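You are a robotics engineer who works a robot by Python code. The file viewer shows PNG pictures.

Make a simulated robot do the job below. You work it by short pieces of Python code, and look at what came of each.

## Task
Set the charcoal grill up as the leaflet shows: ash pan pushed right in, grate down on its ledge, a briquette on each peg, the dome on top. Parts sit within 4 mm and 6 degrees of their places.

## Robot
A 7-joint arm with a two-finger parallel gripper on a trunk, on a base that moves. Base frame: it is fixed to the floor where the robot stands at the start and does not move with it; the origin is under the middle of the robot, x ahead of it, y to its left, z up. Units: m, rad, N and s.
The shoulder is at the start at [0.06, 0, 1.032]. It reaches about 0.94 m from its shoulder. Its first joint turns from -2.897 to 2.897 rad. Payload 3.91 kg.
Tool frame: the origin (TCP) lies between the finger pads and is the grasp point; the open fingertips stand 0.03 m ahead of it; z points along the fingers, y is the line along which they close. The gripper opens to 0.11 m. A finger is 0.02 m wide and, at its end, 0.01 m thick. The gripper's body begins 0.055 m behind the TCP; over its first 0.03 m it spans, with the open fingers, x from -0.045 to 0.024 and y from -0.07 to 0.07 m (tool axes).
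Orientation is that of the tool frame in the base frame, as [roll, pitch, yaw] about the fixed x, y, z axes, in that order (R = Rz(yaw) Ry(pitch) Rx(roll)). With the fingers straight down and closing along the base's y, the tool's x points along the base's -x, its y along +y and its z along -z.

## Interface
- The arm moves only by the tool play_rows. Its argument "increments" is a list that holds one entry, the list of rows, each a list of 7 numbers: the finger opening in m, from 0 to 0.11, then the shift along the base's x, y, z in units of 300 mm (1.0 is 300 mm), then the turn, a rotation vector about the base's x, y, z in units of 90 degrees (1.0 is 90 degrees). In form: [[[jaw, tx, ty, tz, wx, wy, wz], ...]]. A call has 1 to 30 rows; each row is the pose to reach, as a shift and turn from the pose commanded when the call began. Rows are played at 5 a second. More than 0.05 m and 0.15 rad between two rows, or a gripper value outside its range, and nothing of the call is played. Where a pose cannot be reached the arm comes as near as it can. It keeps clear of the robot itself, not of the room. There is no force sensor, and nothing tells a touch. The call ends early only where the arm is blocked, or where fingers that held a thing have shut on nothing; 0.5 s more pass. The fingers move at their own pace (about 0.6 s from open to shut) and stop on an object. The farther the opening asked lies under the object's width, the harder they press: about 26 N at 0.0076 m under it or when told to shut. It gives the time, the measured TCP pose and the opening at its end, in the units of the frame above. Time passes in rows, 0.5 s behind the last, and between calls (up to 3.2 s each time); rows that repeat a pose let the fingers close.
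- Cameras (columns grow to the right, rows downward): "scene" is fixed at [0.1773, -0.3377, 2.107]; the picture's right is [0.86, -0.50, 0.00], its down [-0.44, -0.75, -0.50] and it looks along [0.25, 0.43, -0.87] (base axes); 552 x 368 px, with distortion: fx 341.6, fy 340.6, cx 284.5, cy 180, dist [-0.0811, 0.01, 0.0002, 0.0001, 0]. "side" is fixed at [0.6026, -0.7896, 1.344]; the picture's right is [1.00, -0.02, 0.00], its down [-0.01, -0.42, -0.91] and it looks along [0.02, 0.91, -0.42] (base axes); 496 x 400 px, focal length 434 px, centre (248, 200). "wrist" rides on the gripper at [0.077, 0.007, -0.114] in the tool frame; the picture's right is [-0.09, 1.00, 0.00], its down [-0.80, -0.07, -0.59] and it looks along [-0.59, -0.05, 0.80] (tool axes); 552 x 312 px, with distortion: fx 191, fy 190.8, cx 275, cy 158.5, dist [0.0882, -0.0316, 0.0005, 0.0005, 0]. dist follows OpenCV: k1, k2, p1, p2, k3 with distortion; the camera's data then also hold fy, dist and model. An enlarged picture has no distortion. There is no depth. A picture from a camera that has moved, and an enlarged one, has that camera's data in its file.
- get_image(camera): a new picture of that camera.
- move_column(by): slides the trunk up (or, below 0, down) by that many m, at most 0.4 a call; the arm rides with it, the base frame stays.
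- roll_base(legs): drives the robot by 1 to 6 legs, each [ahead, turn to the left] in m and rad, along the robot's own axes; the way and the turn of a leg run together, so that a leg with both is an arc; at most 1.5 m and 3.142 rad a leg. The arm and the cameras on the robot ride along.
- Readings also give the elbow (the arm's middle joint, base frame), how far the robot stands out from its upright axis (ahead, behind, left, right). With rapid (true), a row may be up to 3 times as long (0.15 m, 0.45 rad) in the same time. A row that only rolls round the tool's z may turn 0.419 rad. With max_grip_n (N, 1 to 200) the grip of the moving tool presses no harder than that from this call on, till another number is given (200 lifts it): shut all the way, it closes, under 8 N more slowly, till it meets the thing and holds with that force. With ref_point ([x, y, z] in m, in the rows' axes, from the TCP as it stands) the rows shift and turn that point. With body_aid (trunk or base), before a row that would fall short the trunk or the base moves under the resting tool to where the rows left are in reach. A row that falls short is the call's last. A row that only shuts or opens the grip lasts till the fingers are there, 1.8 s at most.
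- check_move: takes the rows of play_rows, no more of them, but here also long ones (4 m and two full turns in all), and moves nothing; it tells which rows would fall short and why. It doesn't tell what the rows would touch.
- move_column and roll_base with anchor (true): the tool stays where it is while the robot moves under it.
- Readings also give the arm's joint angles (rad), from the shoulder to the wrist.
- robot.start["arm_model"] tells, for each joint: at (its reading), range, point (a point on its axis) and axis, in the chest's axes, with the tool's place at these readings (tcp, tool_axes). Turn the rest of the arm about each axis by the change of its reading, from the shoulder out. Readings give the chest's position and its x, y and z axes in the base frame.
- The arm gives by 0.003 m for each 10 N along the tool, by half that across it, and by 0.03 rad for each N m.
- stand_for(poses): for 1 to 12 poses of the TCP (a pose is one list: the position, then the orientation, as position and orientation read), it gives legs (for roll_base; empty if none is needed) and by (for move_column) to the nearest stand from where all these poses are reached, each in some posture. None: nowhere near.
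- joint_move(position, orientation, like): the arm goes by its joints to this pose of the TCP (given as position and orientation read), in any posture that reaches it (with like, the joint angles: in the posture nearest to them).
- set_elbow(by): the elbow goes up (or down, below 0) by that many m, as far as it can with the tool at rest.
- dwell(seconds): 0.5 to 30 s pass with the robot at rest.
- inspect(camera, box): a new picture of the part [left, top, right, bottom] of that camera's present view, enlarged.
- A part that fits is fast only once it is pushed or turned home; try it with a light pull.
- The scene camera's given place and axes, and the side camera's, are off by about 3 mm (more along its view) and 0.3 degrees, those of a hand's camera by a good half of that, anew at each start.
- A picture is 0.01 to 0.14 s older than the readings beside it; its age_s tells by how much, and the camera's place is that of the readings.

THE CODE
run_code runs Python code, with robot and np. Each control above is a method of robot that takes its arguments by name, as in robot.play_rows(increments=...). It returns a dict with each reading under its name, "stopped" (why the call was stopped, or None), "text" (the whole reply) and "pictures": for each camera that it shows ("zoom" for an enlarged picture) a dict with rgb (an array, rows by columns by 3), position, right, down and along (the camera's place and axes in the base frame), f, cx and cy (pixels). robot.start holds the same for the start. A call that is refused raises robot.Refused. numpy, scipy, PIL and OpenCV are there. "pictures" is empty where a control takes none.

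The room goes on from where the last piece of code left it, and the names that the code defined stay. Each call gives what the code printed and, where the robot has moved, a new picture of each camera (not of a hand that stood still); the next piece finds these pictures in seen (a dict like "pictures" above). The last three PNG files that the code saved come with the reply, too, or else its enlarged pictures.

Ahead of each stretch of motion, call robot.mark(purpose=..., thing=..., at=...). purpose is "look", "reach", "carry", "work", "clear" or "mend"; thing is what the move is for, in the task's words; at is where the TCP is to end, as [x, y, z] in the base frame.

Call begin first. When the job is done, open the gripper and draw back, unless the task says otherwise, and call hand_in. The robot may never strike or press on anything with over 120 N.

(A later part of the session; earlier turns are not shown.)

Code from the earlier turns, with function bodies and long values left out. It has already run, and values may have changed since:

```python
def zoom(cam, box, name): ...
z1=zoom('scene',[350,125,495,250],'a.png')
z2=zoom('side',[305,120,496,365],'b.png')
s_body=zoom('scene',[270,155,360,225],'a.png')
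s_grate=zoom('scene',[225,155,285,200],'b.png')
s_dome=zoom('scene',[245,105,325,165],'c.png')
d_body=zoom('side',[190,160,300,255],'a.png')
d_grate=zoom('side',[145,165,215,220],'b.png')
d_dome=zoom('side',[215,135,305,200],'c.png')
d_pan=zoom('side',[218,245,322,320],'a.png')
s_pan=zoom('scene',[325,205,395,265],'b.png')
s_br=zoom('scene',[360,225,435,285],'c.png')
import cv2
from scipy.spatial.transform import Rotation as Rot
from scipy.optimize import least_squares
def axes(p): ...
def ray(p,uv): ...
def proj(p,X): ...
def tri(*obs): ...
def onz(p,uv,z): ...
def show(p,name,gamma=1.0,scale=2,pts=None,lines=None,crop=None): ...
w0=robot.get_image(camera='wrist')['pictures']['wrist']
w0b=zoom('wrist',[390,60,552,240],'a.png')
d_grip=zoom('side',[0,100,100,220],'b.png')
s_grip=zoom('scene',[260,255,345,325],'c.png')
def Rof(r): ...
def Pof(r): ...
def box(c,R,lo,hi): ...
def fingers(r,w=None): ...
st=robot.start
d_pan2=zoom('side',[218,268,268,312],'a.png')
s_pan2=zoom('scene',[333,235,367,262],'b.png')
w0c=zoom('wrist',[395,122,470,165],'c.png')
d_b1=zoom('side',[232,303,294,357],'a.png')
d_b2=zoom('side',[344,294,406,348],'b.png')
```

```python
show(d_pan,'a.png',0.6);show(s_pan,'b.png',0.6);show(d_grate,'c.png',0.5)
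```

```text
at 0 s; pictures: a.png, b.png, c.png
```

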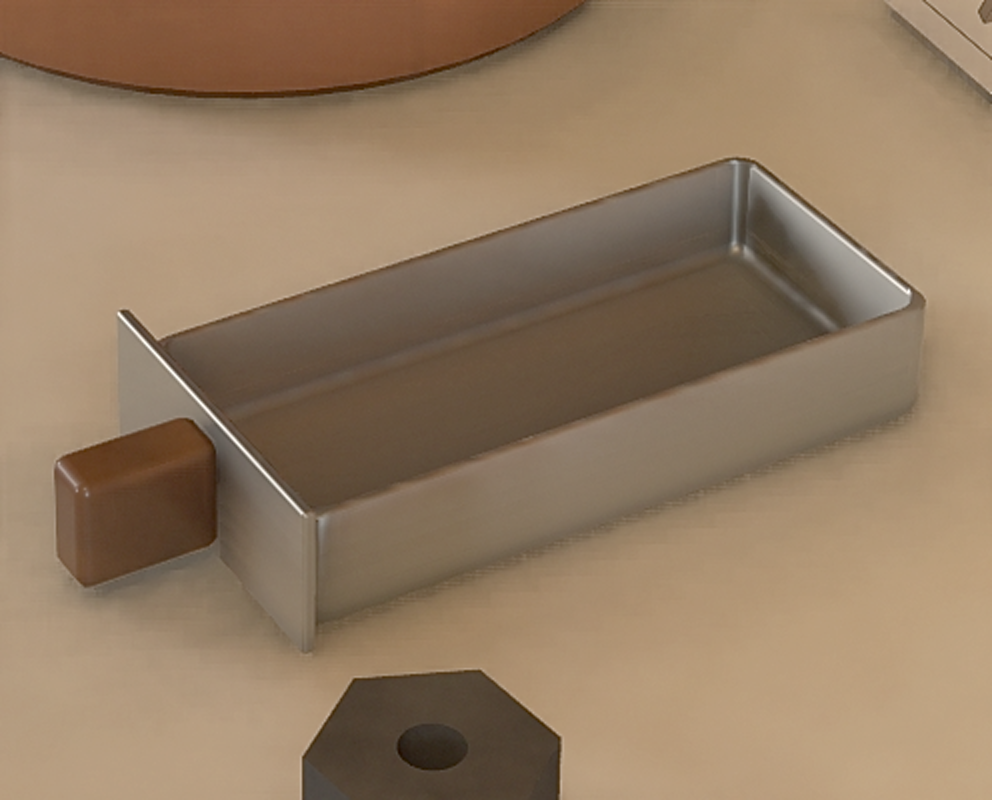

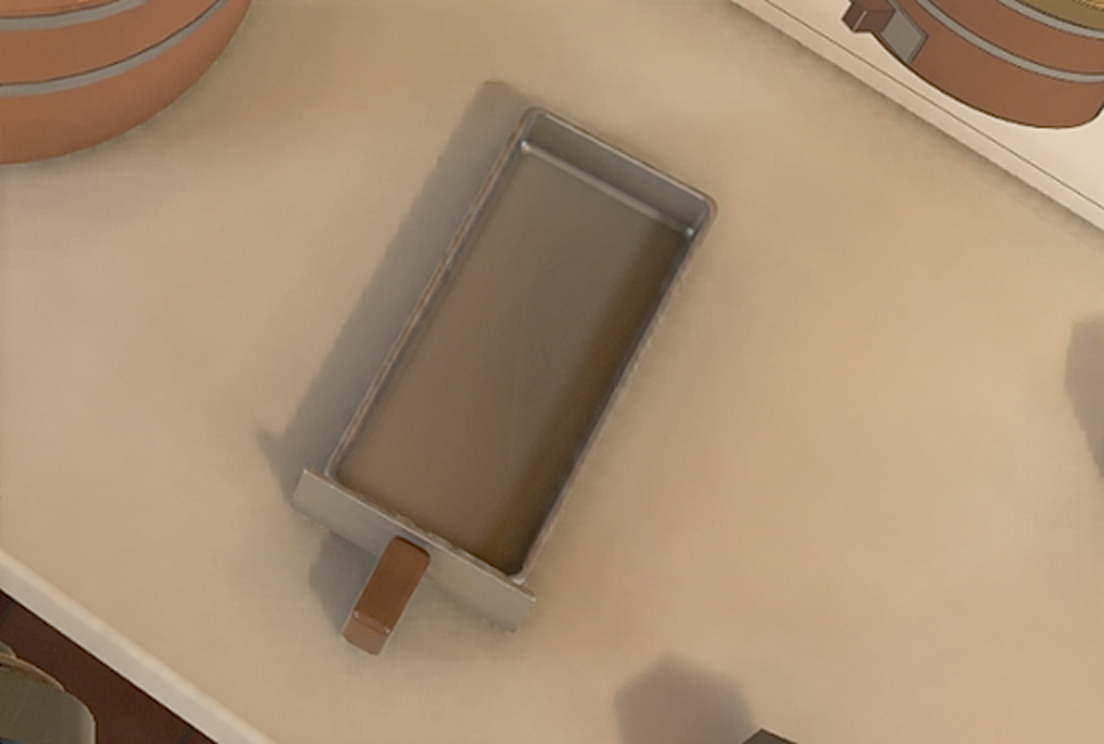

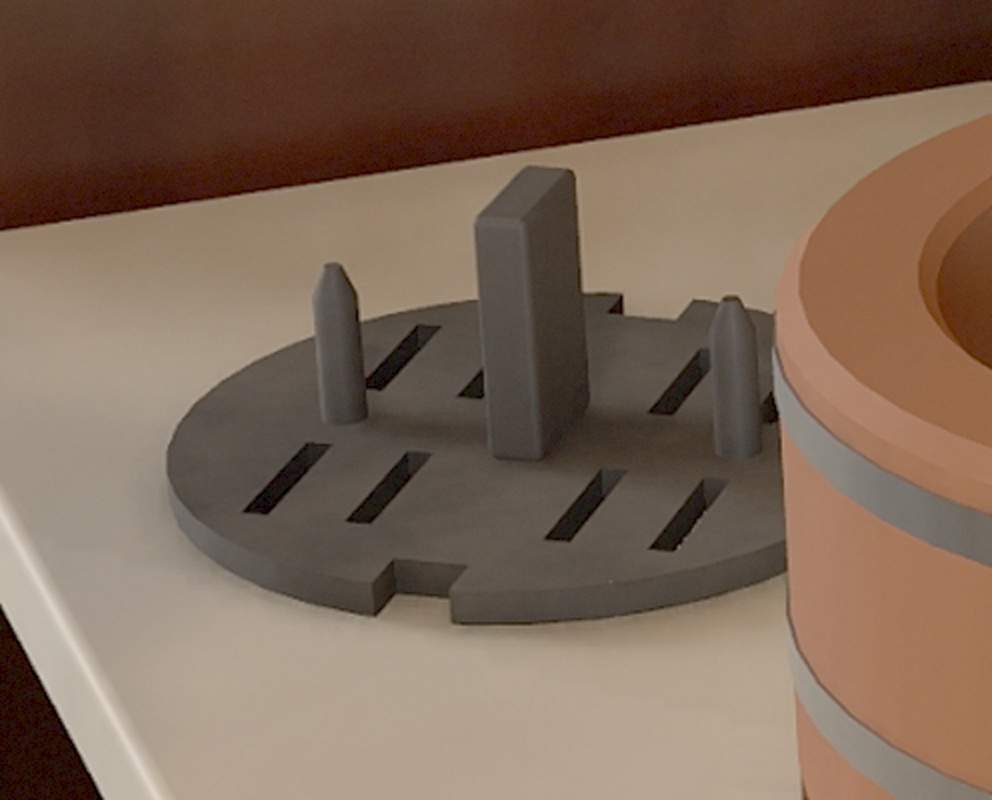

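```python
PAR={};PRI={}
def par(n,v,s=None):
    PAR[n]=v; PRI[n]=(v,s if s is not None else 0.05)
for c,sp,sr in (('scene',0.003,0.0052),('side',0.003,0.0052),('wrist',0.0017,0.003)):
    for i in range(3): par(f'{c}_t{i}',0.,sp*(1.6 if i==2 else 1)); par(f'{c}_r{i}',0.,sr)
def camname(p):
    if np.allclose(p['position'],[0.1773,-0.3377,2.107],atol=1e-3): return 'scene'
    if np.allclose(p['position'],[0.6026,-0.7896,1.344],atol=1e-3): return 'side'
    return 'wrist'
def cor(p,P=None):
    P=PAR if P is None else P
    c=p.get('cam') or camname(p); A=axes(p)
    t=np.array([P[f'{c}_t{i}'] for i in range(3)]); r=np.array([P[f'{c}_r{i}'] for i in range(3)])
    A2=cv2.Rodrigues(r)[0].T@A
    q=dict(p); q['position']=np.array(p['position'])+A.T@t
    v=p.get('view')
    if v is not None and c=='wrist':
        q['position']=q['position']+np.array([P[f'{v}_t{i}'] for i in range(3)])
        A2=A2@cv2.Rodrigues(np.array([P[f'{v}_r{i}'] for i in range(3)]))[0].T
    q['right'],q['down'],q['along']=A2; q['cam']=c
    return q
def newview(v,*ps):
    for i in range(3): par(f'{v}_t{i}',0.,0.0004); par(f'{v}_r{i}',0.,0.001)
    for p in ps: p['view']=v
newview('v0',w0,w0b,w0c)
for n,v in dict(zt=0.82,b1x=.638,b1y=-.225,b1a=0.08,b2x=.831,b2y=-.205,b2a=-.3,bR=.023,bH=.053,
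  px=.603,py=-.099,pa=.5,ppw=.04,pph=.034,pL=.15,pw=.033,ph=.03,hL=.03,hw=.006,hz0=.005,hz1=.03,
  Bx=.61,By=.2,Ba=.35,BR=.1,BH=.13,sw=.036,sz0=.01,sz1=.044,Bri=.078,Brc=.082,Bro=.097,Bch=.004,Bzl=.06,Brl=.06,Bback=.05,
  gx=.435,gy=.377,ga=1.31,gR=.075,gt=.008,nw=.008,nd=.064,gp=.043,gph=.043,ghh=.06,ghl=.017,ghw=.006,
  dx=.662,dy=.492,dH=.1,dR=.115,dRz=.04).items(): par(n,v,0.5 if n.endswith('a') else 0.05)
par('ppt',.002,.0005)
OBS=[]
def L2W(P,o,v):
    x,y,a={'p':('px','py','pa'),'B':('Bx','By','Ba'),'g':('gx','gy','ga'),'b1':('b1x','b1y','b1a'),'b2':('b2x','b2y','b2a'),'d':('dx','dy',None)}[o]
    a=P[a] if a else 0.; c,s=np.cos(a),np.sin(a); v=np.atleast_2d(np.array(v,float))
    return np.stack([P[x]+c*v[:,0]-s*v[:,1],P[y]+s*v[:,0]+c*v[:,1],P['zt']+v[:,2]],1)
def u2(uv,s=2): return (np.array(uv,float)+0.5)/s-0.5
def pt(p,uv,fn,sig=0.8,tag='',s=2): p['cam']=p.get('cam') or camname(p); OBS.append(('pt',p,u2(uv,s),fn,sig,tag))
def cu(p,uvs,fn,sig=0.8,tag='',s=2): p['cam']=p.get('cam') or camname(p); OBS.append(('cu',p,u2(uvs,s),fn,sig,tag))
TH=np.linspace(0,2*np.pi,145)
def circ(r,z,cx=0,cy=0): return np.stack([cx+r*np.cos(TH),cy+r*np.sin(TH),z+0*TH],1)
def hexv(P,o,k,top): return L2W(P,o,[P['bR']*np.cos(k*np.pi/3),P['bR']*np.sin(k*np.pi/3),P['bH']*top])
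def hexobs(p,o,top,bot,hole):
    for k,uv in top.items(): pt(p,uv,lambda P,k=k:hexv(P,o,k,1),tag=o)
    for k,uv in bot.items(): pt(p,uv,lambda P,k=k:hexv(P,o,k,0),tag=o)
    pt(p,hole,lambda P:L2W(P,o,[0,0,P['bH']]),tag=o)
hexobs(d_b1,'b1',{0:(700,219),1:(574,114),2:(378,129),3:(300,250),4:(424,362),5:(629,346)},{3:(299,613),4:(419,729),5:(618,713),0:(689,581)},(501,235))
hexobs(d_b2,'b2',{0:(731,264),1:(630,142),2:(432,106),3:(324,190),4:(416,316),5:(625,353)},{3:(276,544),4:(366,675),5:(568,714),0:(671,621)},(526,227))
hexobs(s_br,'b1',{0:(367,504),1:(296,473),2:(243,516),4:(331,619),5:(384,576)},{2:(205,560),3:(220,631),4:(290,661)},(313,546))
hexobs(s_br,'b2',{0:(823,170),1:(765,121),2:(699,136),3:(692,200),4:(750,249),5:(815,234)},{2:(649,190),3:(641,252),4:(696,301),5:(760,287)},(757,184.5))
# pan
pt(d_pan2,(275,93),lambda P:L2W(P,'p',[-P['ppt']/2,P['ppw'],P['pph']]),1.5,'p')
pt(d_pan2,(631,479),lambda P:L2W(P,'p',[-P['ppt']/2,-P['ppw'],P['pph']]),1.5,'p')
pt(d_pan2,(629,747),lambda P:L2W(P,'p',[-P['ppt']/2,-P['ppw'],0]),1.5,'p')
pt(s_pan2,(286,223),lambda P:L2W(P,'p',[-P['ppt']/2,P['ppw'],P['pph']]),1.5,'p')
pt(s_pan2,(792,507),lambda P:L2W(P,'p',[-P['ppt']/2,-P['ppw'],P['pph']]),1.5,'p')
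pt(s_pan2,(739,586),lambda P:L2W(P,'p',[-P['ppt'],-P['ppw'],0]),1.5,'p')
pt(s_pan2,(249,309),lambda P:L2W(P,'p',[-P['ppt'],P['ppw'],0]),1.5,'p')
cu(d_pan,[(200,326),(450,246),(700,166)],lambda P:L2W(P,'p',[[0,P['pw'],P['ph']],[P['pL'],P['pw'],P['ph']]]),1.2,'p')
cu(d_pan,[(340,615),(600,526),(880,424)],lambda P:L2W(P,'p',[[0,-P['pw'],0],[P['pL'],-P['pw'],0]]),2,'p')
cu(d_pan,[(780,178),(900,275)],lambda P:L2W(P,'p',[[P['pL'],P['pw'],P['ph']],[P['pL'],-P['pw'],P['ph']]]),1.2,'p')
cu(d_pan,[(400,491),(600,422),(880,322)],lambda P:L2W(P,'p',[[0,-P['pw'],P['ph']],[P['pL'],-P['pw'],P['ph']]]),2,'p')
cu(s_pan,[(340,441),(430,280),(515,128)],lambda P:L2W(P,'p',[[0,P['pw'],P['ph']],[P['pL'],P['pw'],P['ph']]]),1.2,'p')
cu(s_pan,[(540,551),(630,380),(711,223)],lambda P:L2W(P,'p',[[0,-P['pw'],P['ph']],[P['pL'],-P['pw'],P['ph']]]),1.2,'p')
cu(s_pan,[(560,117),(700,192)],lambda P:L2W(P,'p',[[P['pL'],P['pw'],P['ph']],[P['pL'],-P['pw'],P['ph']]]),1.2,'p')
# body
def slot(P,s,top): return L2W(P,'B',[-np.sqrt(P['BR']**2-P['sw']**2),s*P['sw'],P['sz1'] if top else P['sz0']])
for p,uv,s,top in ((w0c,(167,381),-1,0),(w0c,(271,489),-1,1),(w0c,(651,204),1,0),(w0c,(786,305),1,1),
   (d_body,(211,581),-1,1),(d_body,(214,676),-1,0),(s_body,(462,622),-1,1),(s_body,(459,655),-1,0),(s_body,(309,520),1,1),(s_body,(308,558),1,0)):
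    pt(p,uv,lambda P,s=s,top=top:slot(P,s,top),tag='B')
cu(s_body,[(540,92),(767,280),(550,469),(338,275)],lambda P:L2W(P,'B',circ(P['Brc'],P['BH'])),2,'Bm')
cu(d_body,[(485,89),(768,192),(485,305),(201,195)],lambda P:L2W(P,'B',circ(P['Brc'],P['BH'])),2,'Bm')
cu(d_body,[(485,66),(838,190),(485,338),(131,195)],lambda P:L2W(P,'B',circ(P['Bro'],P['BH'])),2,'Bm')
cu(d_body,[(485,765),(300,734),(700,724)],lambda P:L2W(P,'B',circ(P['BR'],0.001)),3,'Bm')
cu(s_body,[(831,290),(266,280)],lambda P:L2W(P,'B',circ(P['BR'],P['BH']-0.004)),2,'Bm')
cu(d_body,[(114,222),(853,222)],lambda P:L2W(P,'B',circ(P['BR'],P['BH']-0.004)),2,'Bm')
# grate (local x along the notches, toward far notch)
def notch(P,e,s,inner,top=1): return L2W(P,'g',[e*(P['nd'] if inner else np.sqrt(P['gR']**2-P['nw']**2)),s*P['nw'],P['gt']*top])
for p,uv,e,s,inn,top in ((s_grate,(424,147),1,1,0,1),(s_grate,(482,130),1,-1,0,1),(s_grate,(434,179),1,1,1,1),(s_grate,(490,163),1,-1,1,1),
  (s_grate,(556,581),-1,1,1,1),(s_grate,(614,564),-1,-1,1,1),(s_grate,(567,630),-1,1,0,0),(s_grate,(628,613),-1,-1,0,0),
  (d_grate,(392,559),-1,1,1,1),(d_grate,(468,566),-1,-1,1,1),(d_grate,(372,584),-1,1,0,1),(d_grate,(450,592),-1,-1,0,1),(d_grate,(375,616),-1,1,0,0),(d_grate,(452,624),-1,-1,0,0),
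  (d_grate,(623,294),1,1,0,1),(d_grate,(694,300),1,-1,0,1),(d_grate,(678,321),1,-1,1,1)):
    pt(p,uv,lambda P,e=e,s=s,inn=inn,top=top:notch(P,e,s,inn,top),1,'g')
cu(s_grate,[(234,380),(811,350),(300,228),(700,167),(780,250)],lambda P:L2W(P,'g',circ(P['gR'],P['gt'])),1.5,'gm')
cu(d_grate,[(167,460),(260,355),(420,307)],lambda P:L2W(P,'g',circ(P['gR'],P['gt'])),1.5,'gm')
pt(d_grate,(333,265),lambda P:L2W(P,'g',[0,P['gp'],P['gph']]),1,'g');pt(d_grate,(731,298),lambda P:L2W(P,'g',[0,-P['gp'],P['gph']]),1,'g')
pt(s_grate,(350,345),lambda P:L2W(P,'g',[0,P['gp'],P['gph']]),2,'g');pt(s_grate,(674,263),lambda P:L2W(P,'g',[0,-P['gp'],P['gph']]),2,'g')
for p,uv,e,s in ((s_grate,(470,220),1,1),(s_grate,(513,209),1,-1),(s_grate,(497,316),-1,1),(s_grate,(542,305),-1,-1),(d_grate,(474,219),-1,1),(d_grate,(526,224),-1,-1),(d_grate,(526,165),1,1),(d_grate,(576,169),1,-1)):
    pt(p,uv,lambda P,e=e,s=s:L2W(P,'g',[e*P['ghl'],s*P['ghw'],P['ghh']]),1.5,'g')
pt(d_dome,(243.5,114),lambda P:L2W(P,'d',[0,0,P['dH']]),1.5,'d',s=1);pt(s_dome,(277,125),lambda P:L2W(P,'d',[0,0,P['dH']]),1.5,'d',s=1)
def resid1(o,P,cache):
    kind,p,uv,fn,sig,tag=o
    if id(p) not in cache: cache[id(p)]=cor(p,P)
    q=proj(cache[id(p)],fn(P))
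    if kind=='pt': return (q[0]-uv)/sig
    a=q[:-1];d=q[1:]-a; w=uv[:,None,:]-a[None]
    t=np.clip((w*d).sum(2)/(d*d).sum(1),0,1); e=w-t[...,None]*d
    j=(e**2).sum(2).argmin(1); i=np.arange(len(uv))
    return (w[i,j,0]*d[j,1]-w[i,j,1]*d[j,0])/np.linalg.norm(d[j],axis=1)/sig
def solve(free=None,verbose=True):
    names=list(PAR) if free is None else free
    def f(x):
        P=dict(PAR);P.update(zip(names,x));cache={}
        return np.concatenate([resid1(o,P,cache) for o in OBS]+[[(P[n]-PRI[n][0])/PRI[n][1] for n in names]])
    s=least_squares(f,[PAR[n] for n in names],x_scale=0.001,loss='soft_l1',f_scale=2.0,max_nfev=25)
    PAR.update(zip(names,s.x)); sd=np.sqrt(np.diag(np.linalg.inv(s.jac.T@s.jac)))
    global SD; SD=dict(zip(names,sd))
    if verbose:
        print('cost',s.cost,len(s.fun)); print('; '.join(f'{n}={PAR[n]:.4f}±{SD[n]*1000:.1f}' for n in names if SD[n]<0.04 and not (n[0]=='v' and '_' in n)))
        for i,o in enumerate(OBS):
            r=resid1(o,PAR,{})
            if np.abs(r).max()>3: print('big',i,o[0],o[1]['cam'],o[5],np.round(r*o[4],1) if len(r)<9 else (np.std(r)*o[4]))
solve()
```

```text
code12:68: RuntimeWarning: invalid value encountered in sqrt
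  def slot(P,s,top): return L2W(P,'B',[-np.sqrt(P['BR']**2-P['sw']**2),s*P['sw'],P['sz1'] if top else P['sz0']])
cost 24.32203314505821 304
scene_t0=0.0005±2.4; scene_r0=-0.0021±2.1; scene_t1=0.0006±2.6; scene_r1=-0.0011±2.0; scene_t2=-0.0003±3.8; scene_r2=-0.0003±2.5; side_t0=-0.0005±2.5; side_r0=-0.0014±1.0; side_t1=-0.0003±2.3; side_r1=0.0022±2.6; side_t2=-0.0013±3.0; side_r2=0.0017±1.4; wrist_t0=0.0004±1.6; wrist_r0=0.0001±2.7; wrist_t1=0.0000±1.6; wrist_r1=0.0006±2.7; wrist_t2=0.0003±2.4; wrist_r2=-0.0009±2.7; zt=0.8201±3.6; b1x=0.6379±2.5; b1y=-0.2271±2.4; b1a=0.0922±4.0; b2x=0.8308±3.2; b2y=-0.2069±2.6; b2a=-0.3105±4.2; bR=0.0223±0.1; bH=0.0518±0.3; px=0.6014±2.6; py=-0.1016±2.7; pa=0.4922±3.7; ppw=0.0394±0.2; pph=0.0333±0.4; pL=0.1536±0.9; pw=0.0345±0.3; ph=0.0271±0.4; Bx=0.6102±3.0; By=0.1718±3.4; Ba=0.4043±4.9; BR=0.1050±0.7; BH=0.1290±0.9; sw=0.0356±0.3; sz0=0.0119±0.5; sz1=0.0424±0.6; Brc=0.0801±0.7; Bro=0.1004±0.9; gx=0.4347±3.0; gy=0.3764±4.4; ga=1.3427±3.2; gR=0.0759±0.4; gt=0.0070±0.4; nw=0.0080±0.1; nd=0.0641±0.4; gp=0.0429±0.3; gph=0.0412±0.5; ghh=0.0604±0.5; ghl=0.0150±0.4; ghw=0.0056±0.3; dx=0.6620±3.8; dy=0.4912±5.1; dH=0.0994±1.4; ppt=0.0022±0.4
at 0 s; pictures: none, as the robot has not moved
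```

```python
l3=zoom('scene',[414,172,454,206],'a.png')
l4=zoom('scene',[438,184,478,218],'b.png')
l6=zoom('side',[398,262,468,334],'c.png')
show(l3,'a.png',0.55);show(l4,'b.png',0.55);show(l6,'c.png',0.7)
```

```text
a.png {'position': array([ 0.1773, -0.3377,  2.107 ]), 'right': array([ 0.864 , -0.5035,  0.    ]), 'down': array([-0.4364, -0.7488, -0.4989]), 'along': array([ 0.2512,  0.431 , -0.8666]), 'f': 3648.5, 'cx': -1347.6, 'cy': 87.9, 'age_s': 0.036, 'rgb': (372, 552, 3)}
b.png {'position': array([ 0.1773, -0.3377,  2.107 ]), 'right': array([ 0.864 , -0.5035,  0.    ]), 'down': array([-0.4364, -0.7488, -0.4989]), 'along': array([ 0.2512,  0.431 , -0.8666]), 'f': 3629.6, 'cx': -1610.0, 'cy': -43.4, 'age_s': 0.036, 'rgb': (372, 552, 3)}
c.png {'position': array([ 0.6026, -0.7896,  1.344 ]), 'right': array([ 0.9999, -0.0171,  0.    ]), 'down': array([-0.0071, -0.416 , -0.9094]), 'along': array([ 0.0156,  0.9092, -0.416 ]), 'f': 2412.1, 'cx': -779.8, 'cy': -344.4, 'age_s': 0.044, 'rgb': (400, 496, 3)}
at 0 s; pictures: a.png, b.png, c.png
```

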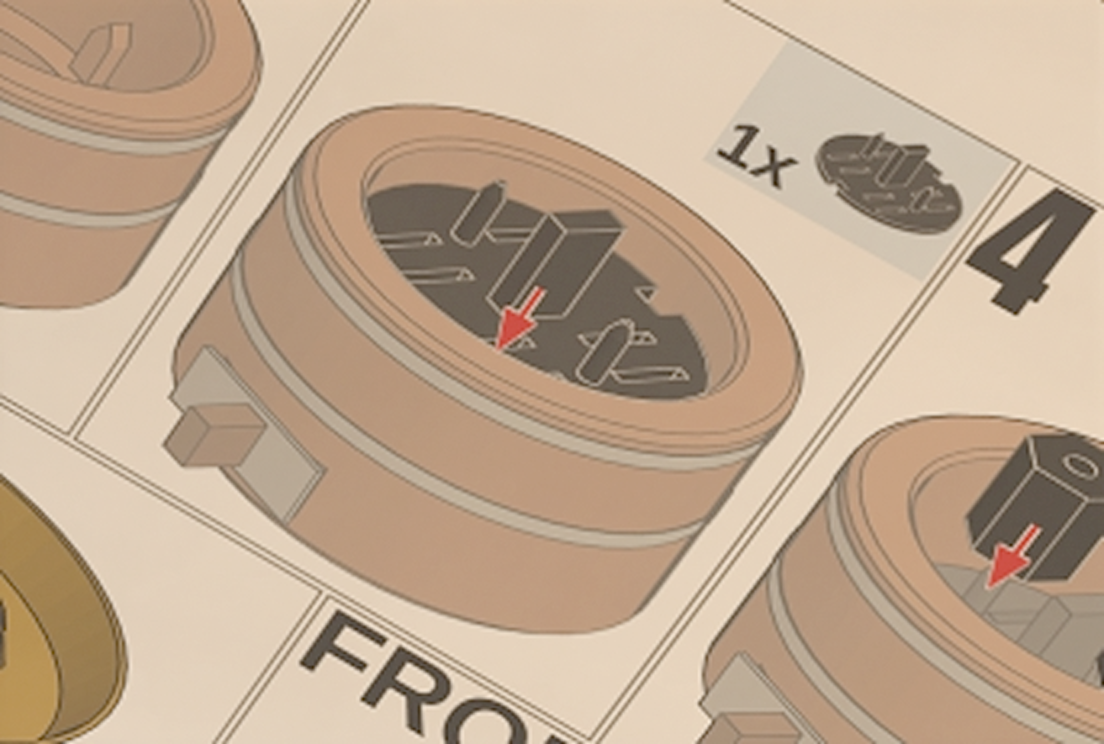

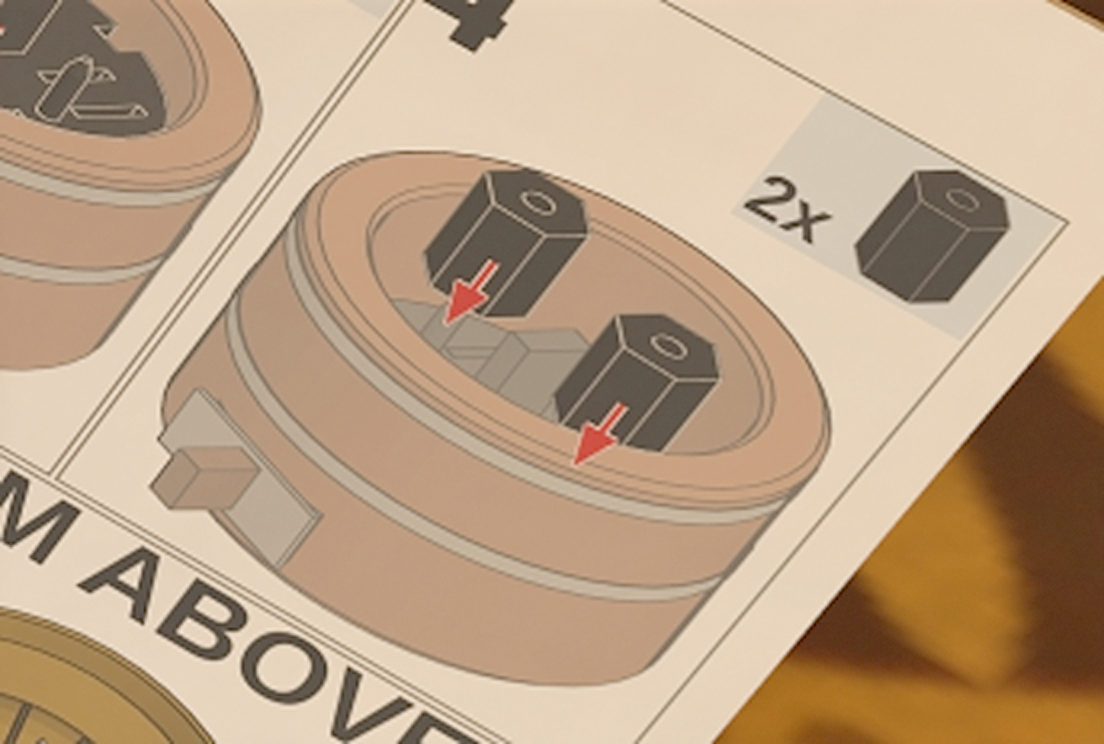

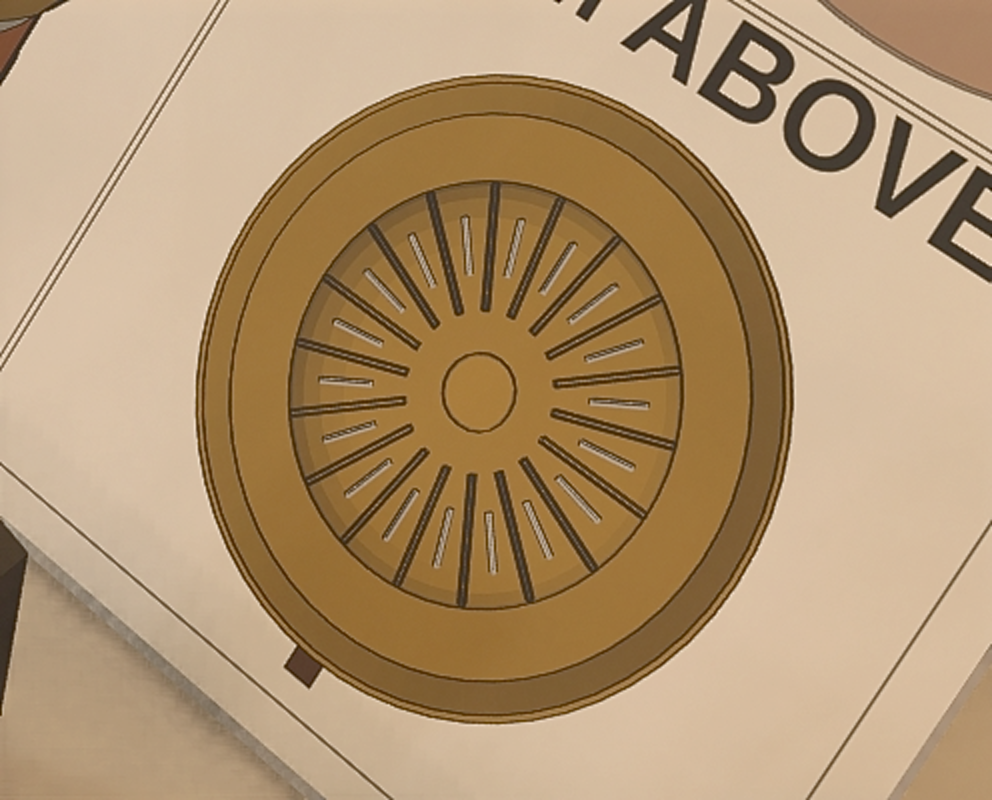

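```python
sc0=robot.get_image(camera='scene')['pictures']['scene']; sd0=robot.get_image(camera='side')['pictures']['side']
sc=cor(sc0)
for uv in [(207,175),(408,316),(278,105)]: print('table',onz(sc,uv,0.82))
for uv in [(350,192),(447,245)]: print('leaflet base',onz(sc,uv,0.82))
print('leaflet top',tri((cor(z1),(158,21)),(cor(z2),(299,12))))
grid=[np.array([[x,y,0] for y in np.linspace(-.5,.5,21)]) for x in np.arange(-.6,.61,.2)]+[np.array([[x,y,0] for x in np.linspace(-.6,.6,21)]) for y in (-.5,-.25,0,.25,.5)]
show(sc,'a.png',0.5,lines=grid)
rb=zoom('scene',[0,200,400,368],'b.png'); show(rb,'b.png',0.45)
show(sd0,'c.png',0.5)
```

```text
table [0.2654 0.4927 0.82  ]
table [ 0.6469 -0.414   0.82  ]
table [0.7368 0.6896 0.82  ]
leaflet base [0.759  0.1074 0.82  ]
leaflet base [ 0.9567 -0.286   0.82  ]
leaflet top (array([0.9084, 0.1643, 1.0839]), [array([-0.0005,  0.0001, -0.0003]), array([ 0.0005, -0.0001,  0.0003])])
b.png {'position': array([ 0.1773, -0.3377,  2.107 ]), 'right': array([ 0.864 , -0.5035,  0.    ]), 'down': array([-0.4364, -0.7488, -0.4989]), 'along': array([ 0.2512,  0.431 , -0.8666]), 'f': 439.0, 'cx': 398.2, 'cy': 102.2, 'age_s': 0.036, 'rgb': (372, 552, 3)}
at 0 s; pictures: a.png, b.png, c.png
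```

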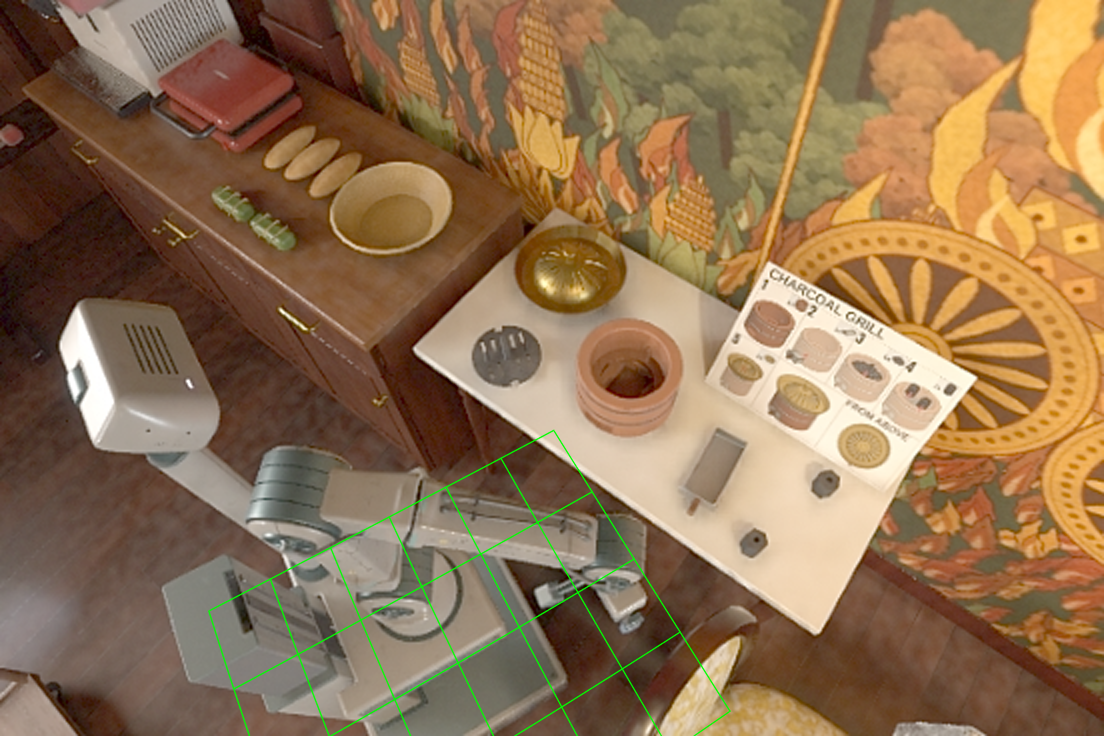

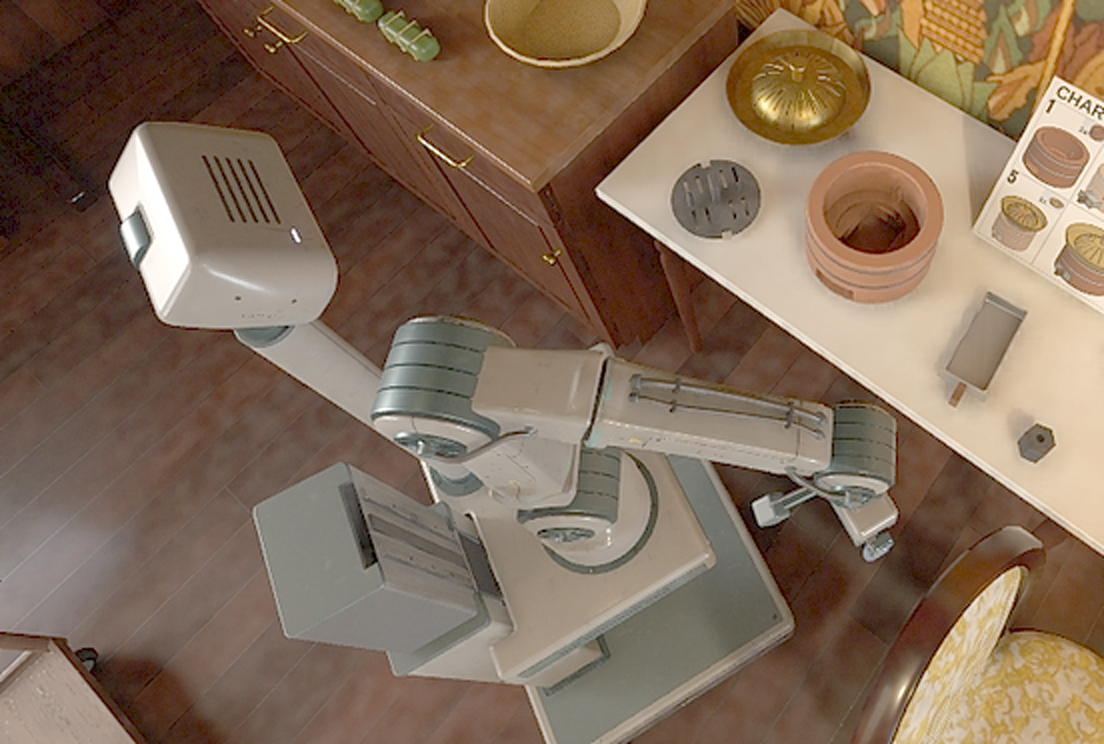

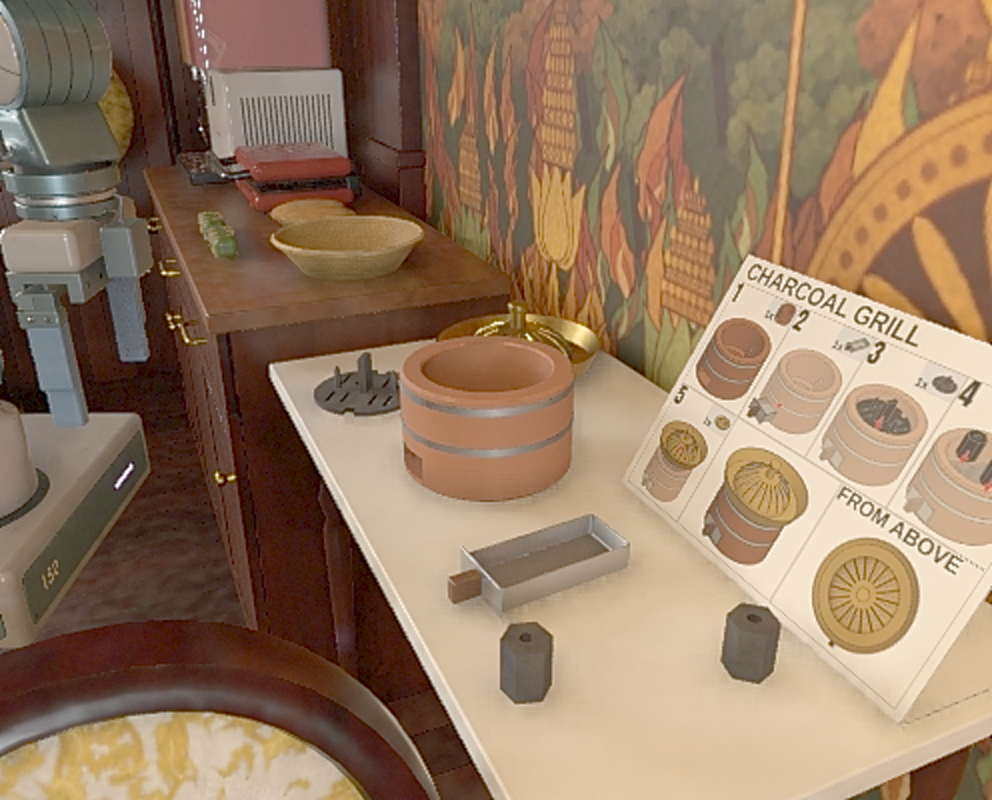

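```python
from scipy.spatial.transform import Slerp
R0=np.diag([-1.,1.,-1.])
def toolR(psi,tilt=0.,roll=0.): return (Rot.from_euler('z',psi)*Rot.from_euler('x',roll)*Rot.from_euler('y',-tilt)).as_matrix()@R0
CMD={'p':np.array([0.3225,-0.1922,1.1131]),'R':R0.copy(),'j':0.11}
LOG=[]
def plan(wps,v=0.04,w=0.12,blend=0.04,nmin=3,jaw_by=0.7):
    """wps: list of (p,R,jaw); smooth path with rounded corners and eased speed"""
    Ps=[CMD['p']]+[np.array(x[0],float) for x in wps]; Rs=[CMD['R']]+[x[1] for x in wps]; Js=[CMD['j']]+[x[2] for x in wps]
    rv=[Rot.from_matrix(R@CMD['R'].T).as_rotvec() for R in Rs]
    Q=np.array([np.r_[p,r,j] for p,r,j in zip(Ps,rv,Js)])
    ln=lambda d:np.maximum(np.linalg.norm(d[...,:3],axis=-1),np.linalg.norm(d[...,3:6],axis=-1)*v/w)
    pts=[Q[0]]
    for i in range(1,len(Q)-1):
        a,b=Q[i-1]-Q[i],Q[i+1]-Q[i]; bl=blend[i-1] if hasattr(blend,'__len__') else blend
        A=Q[i]+a*min(0.5,bl/max(ln(a),1e-9));B=Q[i]+b*min(0.5,bl/max(ln(b),1e-9))
        for t in np.linspace(0,1,15): pts.append((1-t)**2*A+2*t*(1-t)*Q[i]+t*t*B)
    pts.append(Q[-1]); pts=np.array(pts)
    s=np.r_[0,np.cumsum(ln(np.diff(pts,axis=0))+1e-9)]
    n=max(nmin,int(np.ceil(s[-1]/v))+2)
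    k=np.arange(n)+0.5; sp=np.minimum(1,np.minimum(k,n-k)/2.0); u=np.cumsum(sp)/sp.sum()*s[-1]
    q=np.stack([np.interp(u,s,pts[:,i]) for i in range(7)],1)
    rows=[[float(np.clip(x[6],0,0.11))]+[float(y) for y in (x[:3]-CMD['p'])/0.3]+[float(y) for y in x[3:6]/(np.pi/2)] for x in q]
    return rows
def play(rows,**kw):
    r=robot.play_rows(increments=[rows],**kw); x=np.array(rows[-1])
    CMD['p']=CMD['p']+x[1:4]*0.3; CMD['R']=Rot.from_rotvec(x[4:7]*np.pi/2).as_matrix()@CMD['R']; CMD['j']=x[0]
    LOG.append((dict(CMD),r)); print(r['text']); print('stopped',r['stopped'],'| cmd',CMD['p'],'err mm',(Pof(r)-CMD['p'])*1000,'rot err',Rot.from_matrix(Rof(r)@CMD['R'].T).as_rotvec())
    return r
def check(rows): print(len(rows),robot.check_move(increments=[rows])['text'])
TILT=np.radians(45)
Rg=toolR(PAR['pa'],TILT); Pg=L2W(PAR,'p',[-0.034,0,0.032])[0]
pre=Pg-0.06*Rg[:,2]
rows=plan([(pre-0.05*Rg[:,2],Rg,0.05),(pre,Rg,0.05)]); check(rows); print(Pg,pre)
def pose(p,R): return [float(x) for x in p]+[float(x) for x in Rot.from_matrix(R).as_euler('xyz')]
Ri=toolR(PAR['Ba'],TILT)
print(robot.stand_for(poses=[pose(Pg,Rg),pose(L2W(PAR,'B',[-0.31,0,0.046])[0],Ri),pose(L2W(PAR,'B',[-0.139,0,0.046])[0],Ri)])['text'])
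print(robot.stand_for(poses=[pose([.435,.376,.885],toolR(1.34)),pose([.61,.17,.95],toolR(.4)),pose([.83,-.207,.88],toolR(-.3)),pose([.662,.491,.92],toolR(.8)),pose([.662,.491,1.08],toolR(.8))])['text'])
def panlines(P):
    R=Rot.from_euler('z',P['pa']).as_matrix(); c=np.array([P['px'],P['py'],P['zt']])
    return box(c,R,[0,-P['pw'],0],[P['pL'],P['pw'],P['ph']])+box(c,R,[-P['ppt'],-P['ppw'],0],[0,P['ppw'],P['pph']])+box(c,R,[-P['ppt']-P['hL'],-P['hw'],P['hz0']],[-P['ppt'],P['hw'],P['hz1']])
fg=fingers({'position':Pg,'orientation':pose(Pg,Rg)[3:]},0.012)
show(cor(d_pan2),'a.png',0.65,lines=panlines(PAR)); show(cor(s_pan),'b.png',0.65,lines=panlines(PAR)); show(cor(d_pan),'c.png',0.65,lines=panlines(PAR)[:6]+fg)
```

```text
11 every row is in reach
[ 0.5714 -0.1177  0.8521] [ 0.534  -0.1378  0.8945]
legs: [[-0.15, 0.0]]
by: 0.0
legs: [[0.3, 0.0]]
by: 0.1
at 0 s; pictures: scene, wrist, side, a.png, b.png, c.png
```

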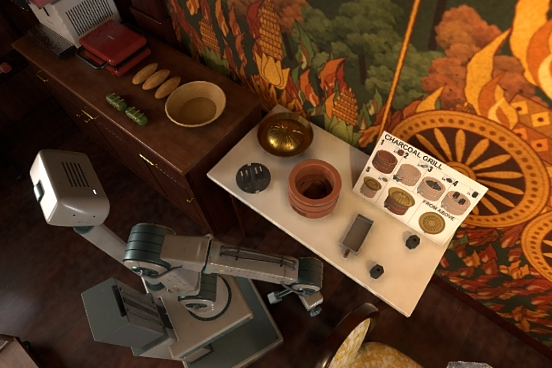

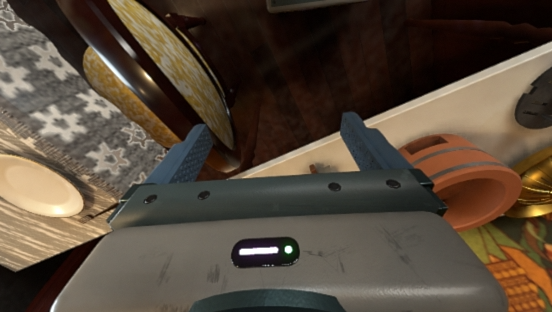

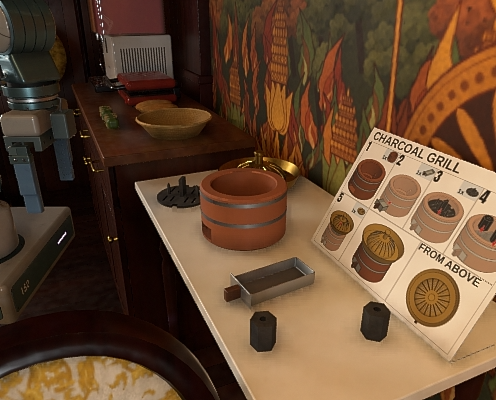

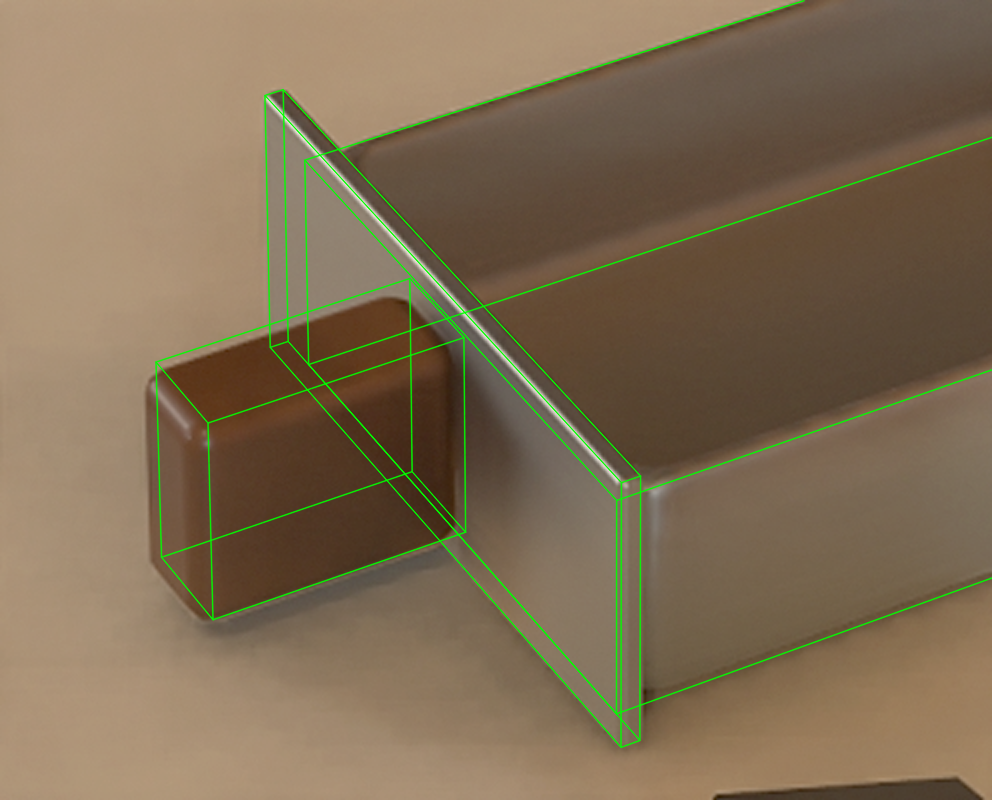

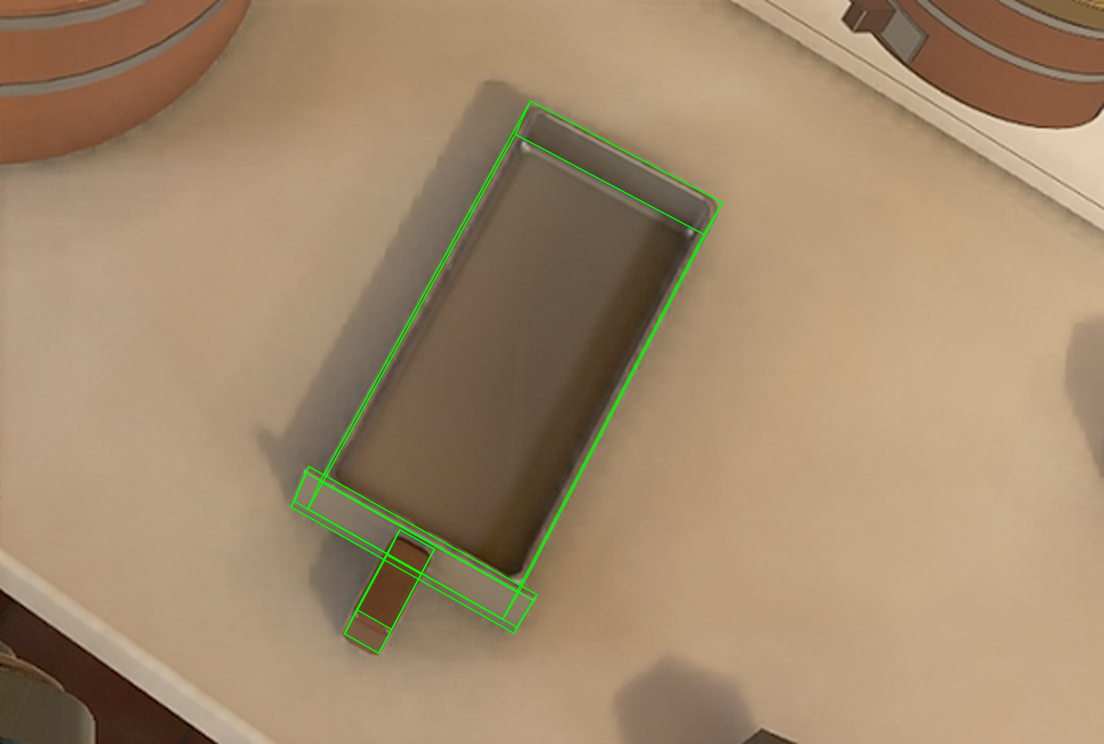

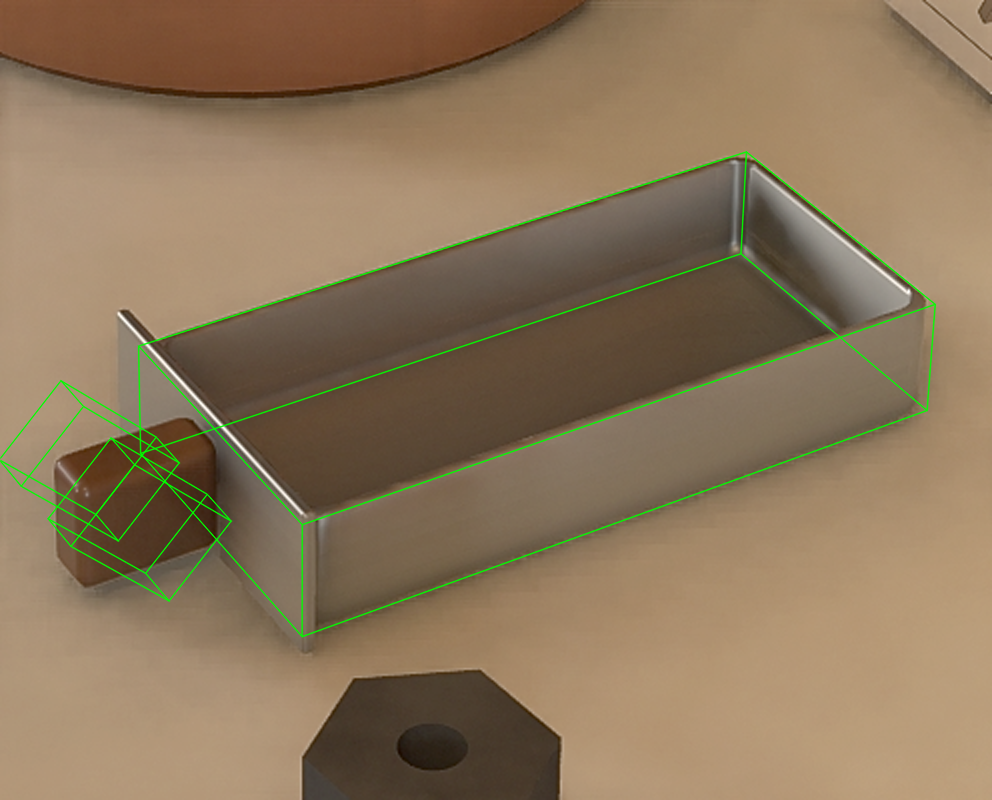

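```python
robot.mark(purpose='reach',thing='ash pan',at=[float(x) for x in Pg])
r=play(rows)
print({k:v for k,v in r['pictures']['wrist'].items() if k!='rgb'} if r['pictures'] else None)
```

```text
clock: 2.6
position: [0.5368, -0.1382, 0.8942]
orientation: [3.14, 0.783, -2.653]
gripper_width: 0.051
joint angles: [0.574, 0.527, 0.049, 2.18, 1.618, 0.625, -2.503]
elbow: [0.2518, -0.1193, 1.3435]
joints allow a turn about the tool's z of: [5.411, -0.524]
trunk travel left (down, up): [-0.477, 0.133]
robot x, y, heading: [-0.003, 0.0036, -0.002]
stands out: [0.578, 0.25, 0.258, 0.27]
chest position: [-0.0002, 0.001, 1.0314]
chest axes: [[1.0, 0.0, -0.0002], [0.0, 1.0, 0.0001], [0.0002, -0.0001, 1.0]]
stopped None | cmd [ 0.534  -0.1378  0.8945] err mm [ 2.7501 -0.4465 -0.3076] rot err [-0.0001  0.0026 -0.0025]
None
at 3 s; pictures: scene, wrist, side
```

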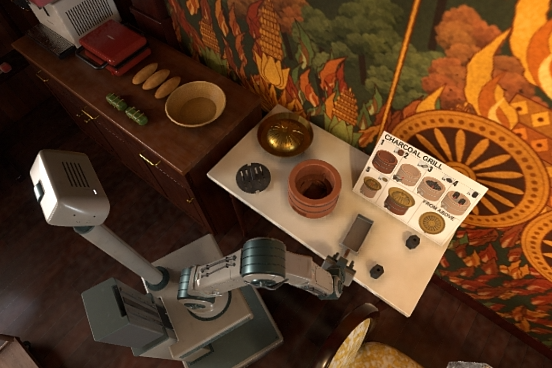

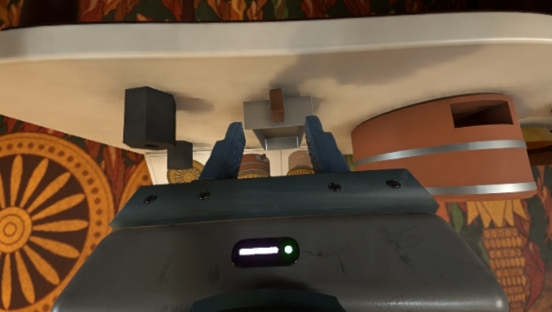

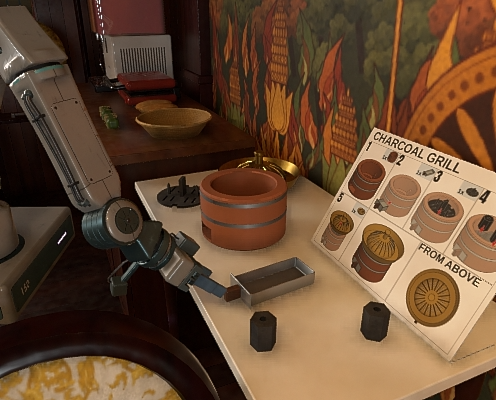

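```python
r1=r
w1=robot.get_image(camera='wrist'); print(w1['text']); w1=w1['pictures']['wrist']
print({k:v for k,v in w1.items() if k!='rgb'})
w1a=zoom('wrist',[205,80,350,165],'a.png')
w1b=zoom('wrist',[430,85,530,140],'b.png')
d1=zoom('side',[180,258,255,312],'c.png')
show(w1a,'a.png',0.6);show(w1b,'b.png',0.6);show(d1,'c.png',0.6)
```

```text
taken
{'position': array([ 0.4142, -0.1965,  0.9218]), 'right': array([-0.414 ,  0.9081,  0.0625]), 'down': array([0.1668, 0.0082, 0.986 ]), 'along': array([ 0.8948,  0.4187, -0.1548]), 'f': 191.0, 'cx': 275.0, 'cy': 158.5, 'fy': 190.8, 'dist': array([ 0.0882, -0.0316,  0.0005,  0.0005,  0.    ]), 'model': 'radial', 'age_s': 0.048}
a.png {'position': array([ 0.4142, -0.1965,  0.9218]), 'right': array([-0.414 ,  0.9081,  0.0625]), 'down': array([0.1668, 0.0082, 0.986 ]), 'along': array([ 0.8948,  0.4187, -0.1548]), 'f': 714.4, 'cx': 266.9, 'cy': 290.1, 'age_s': 0.048, 'rgb': (315, 552, 3)}
b.png {'position': array([ 0.4142, -0.1965,  0.9218]), 'right': array([-0.414 ,  0.9081,  0.0625]), 'down': array([0.1668, 0.0082, 0.986 ]), 'along': array([ 0.8948,  0.4187, -0.1548]), 'f': 1136.5, 'cx': -879.5, 'cy': 418.6, 'age_s': 0.048, 'rgb': (315, 552, 3)}
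c.png {'position': array([ 0.6026, -0.7896,  1.344 ]), 'right': array([ 0.9999, -0.0171,  0.    ]), 'down': array([-0.0071, -0.416 , -0.9094]), 'along': array([ 0.0156,  0.9092, -0.416 ]), 'f': 2871.3, 'cx': 449.7, 'cy': -362.1, 'age_s': 0.02, 'rgb': (400, 496, 3)}
at 3 s; pictures: a.png, b.png, c.png
```

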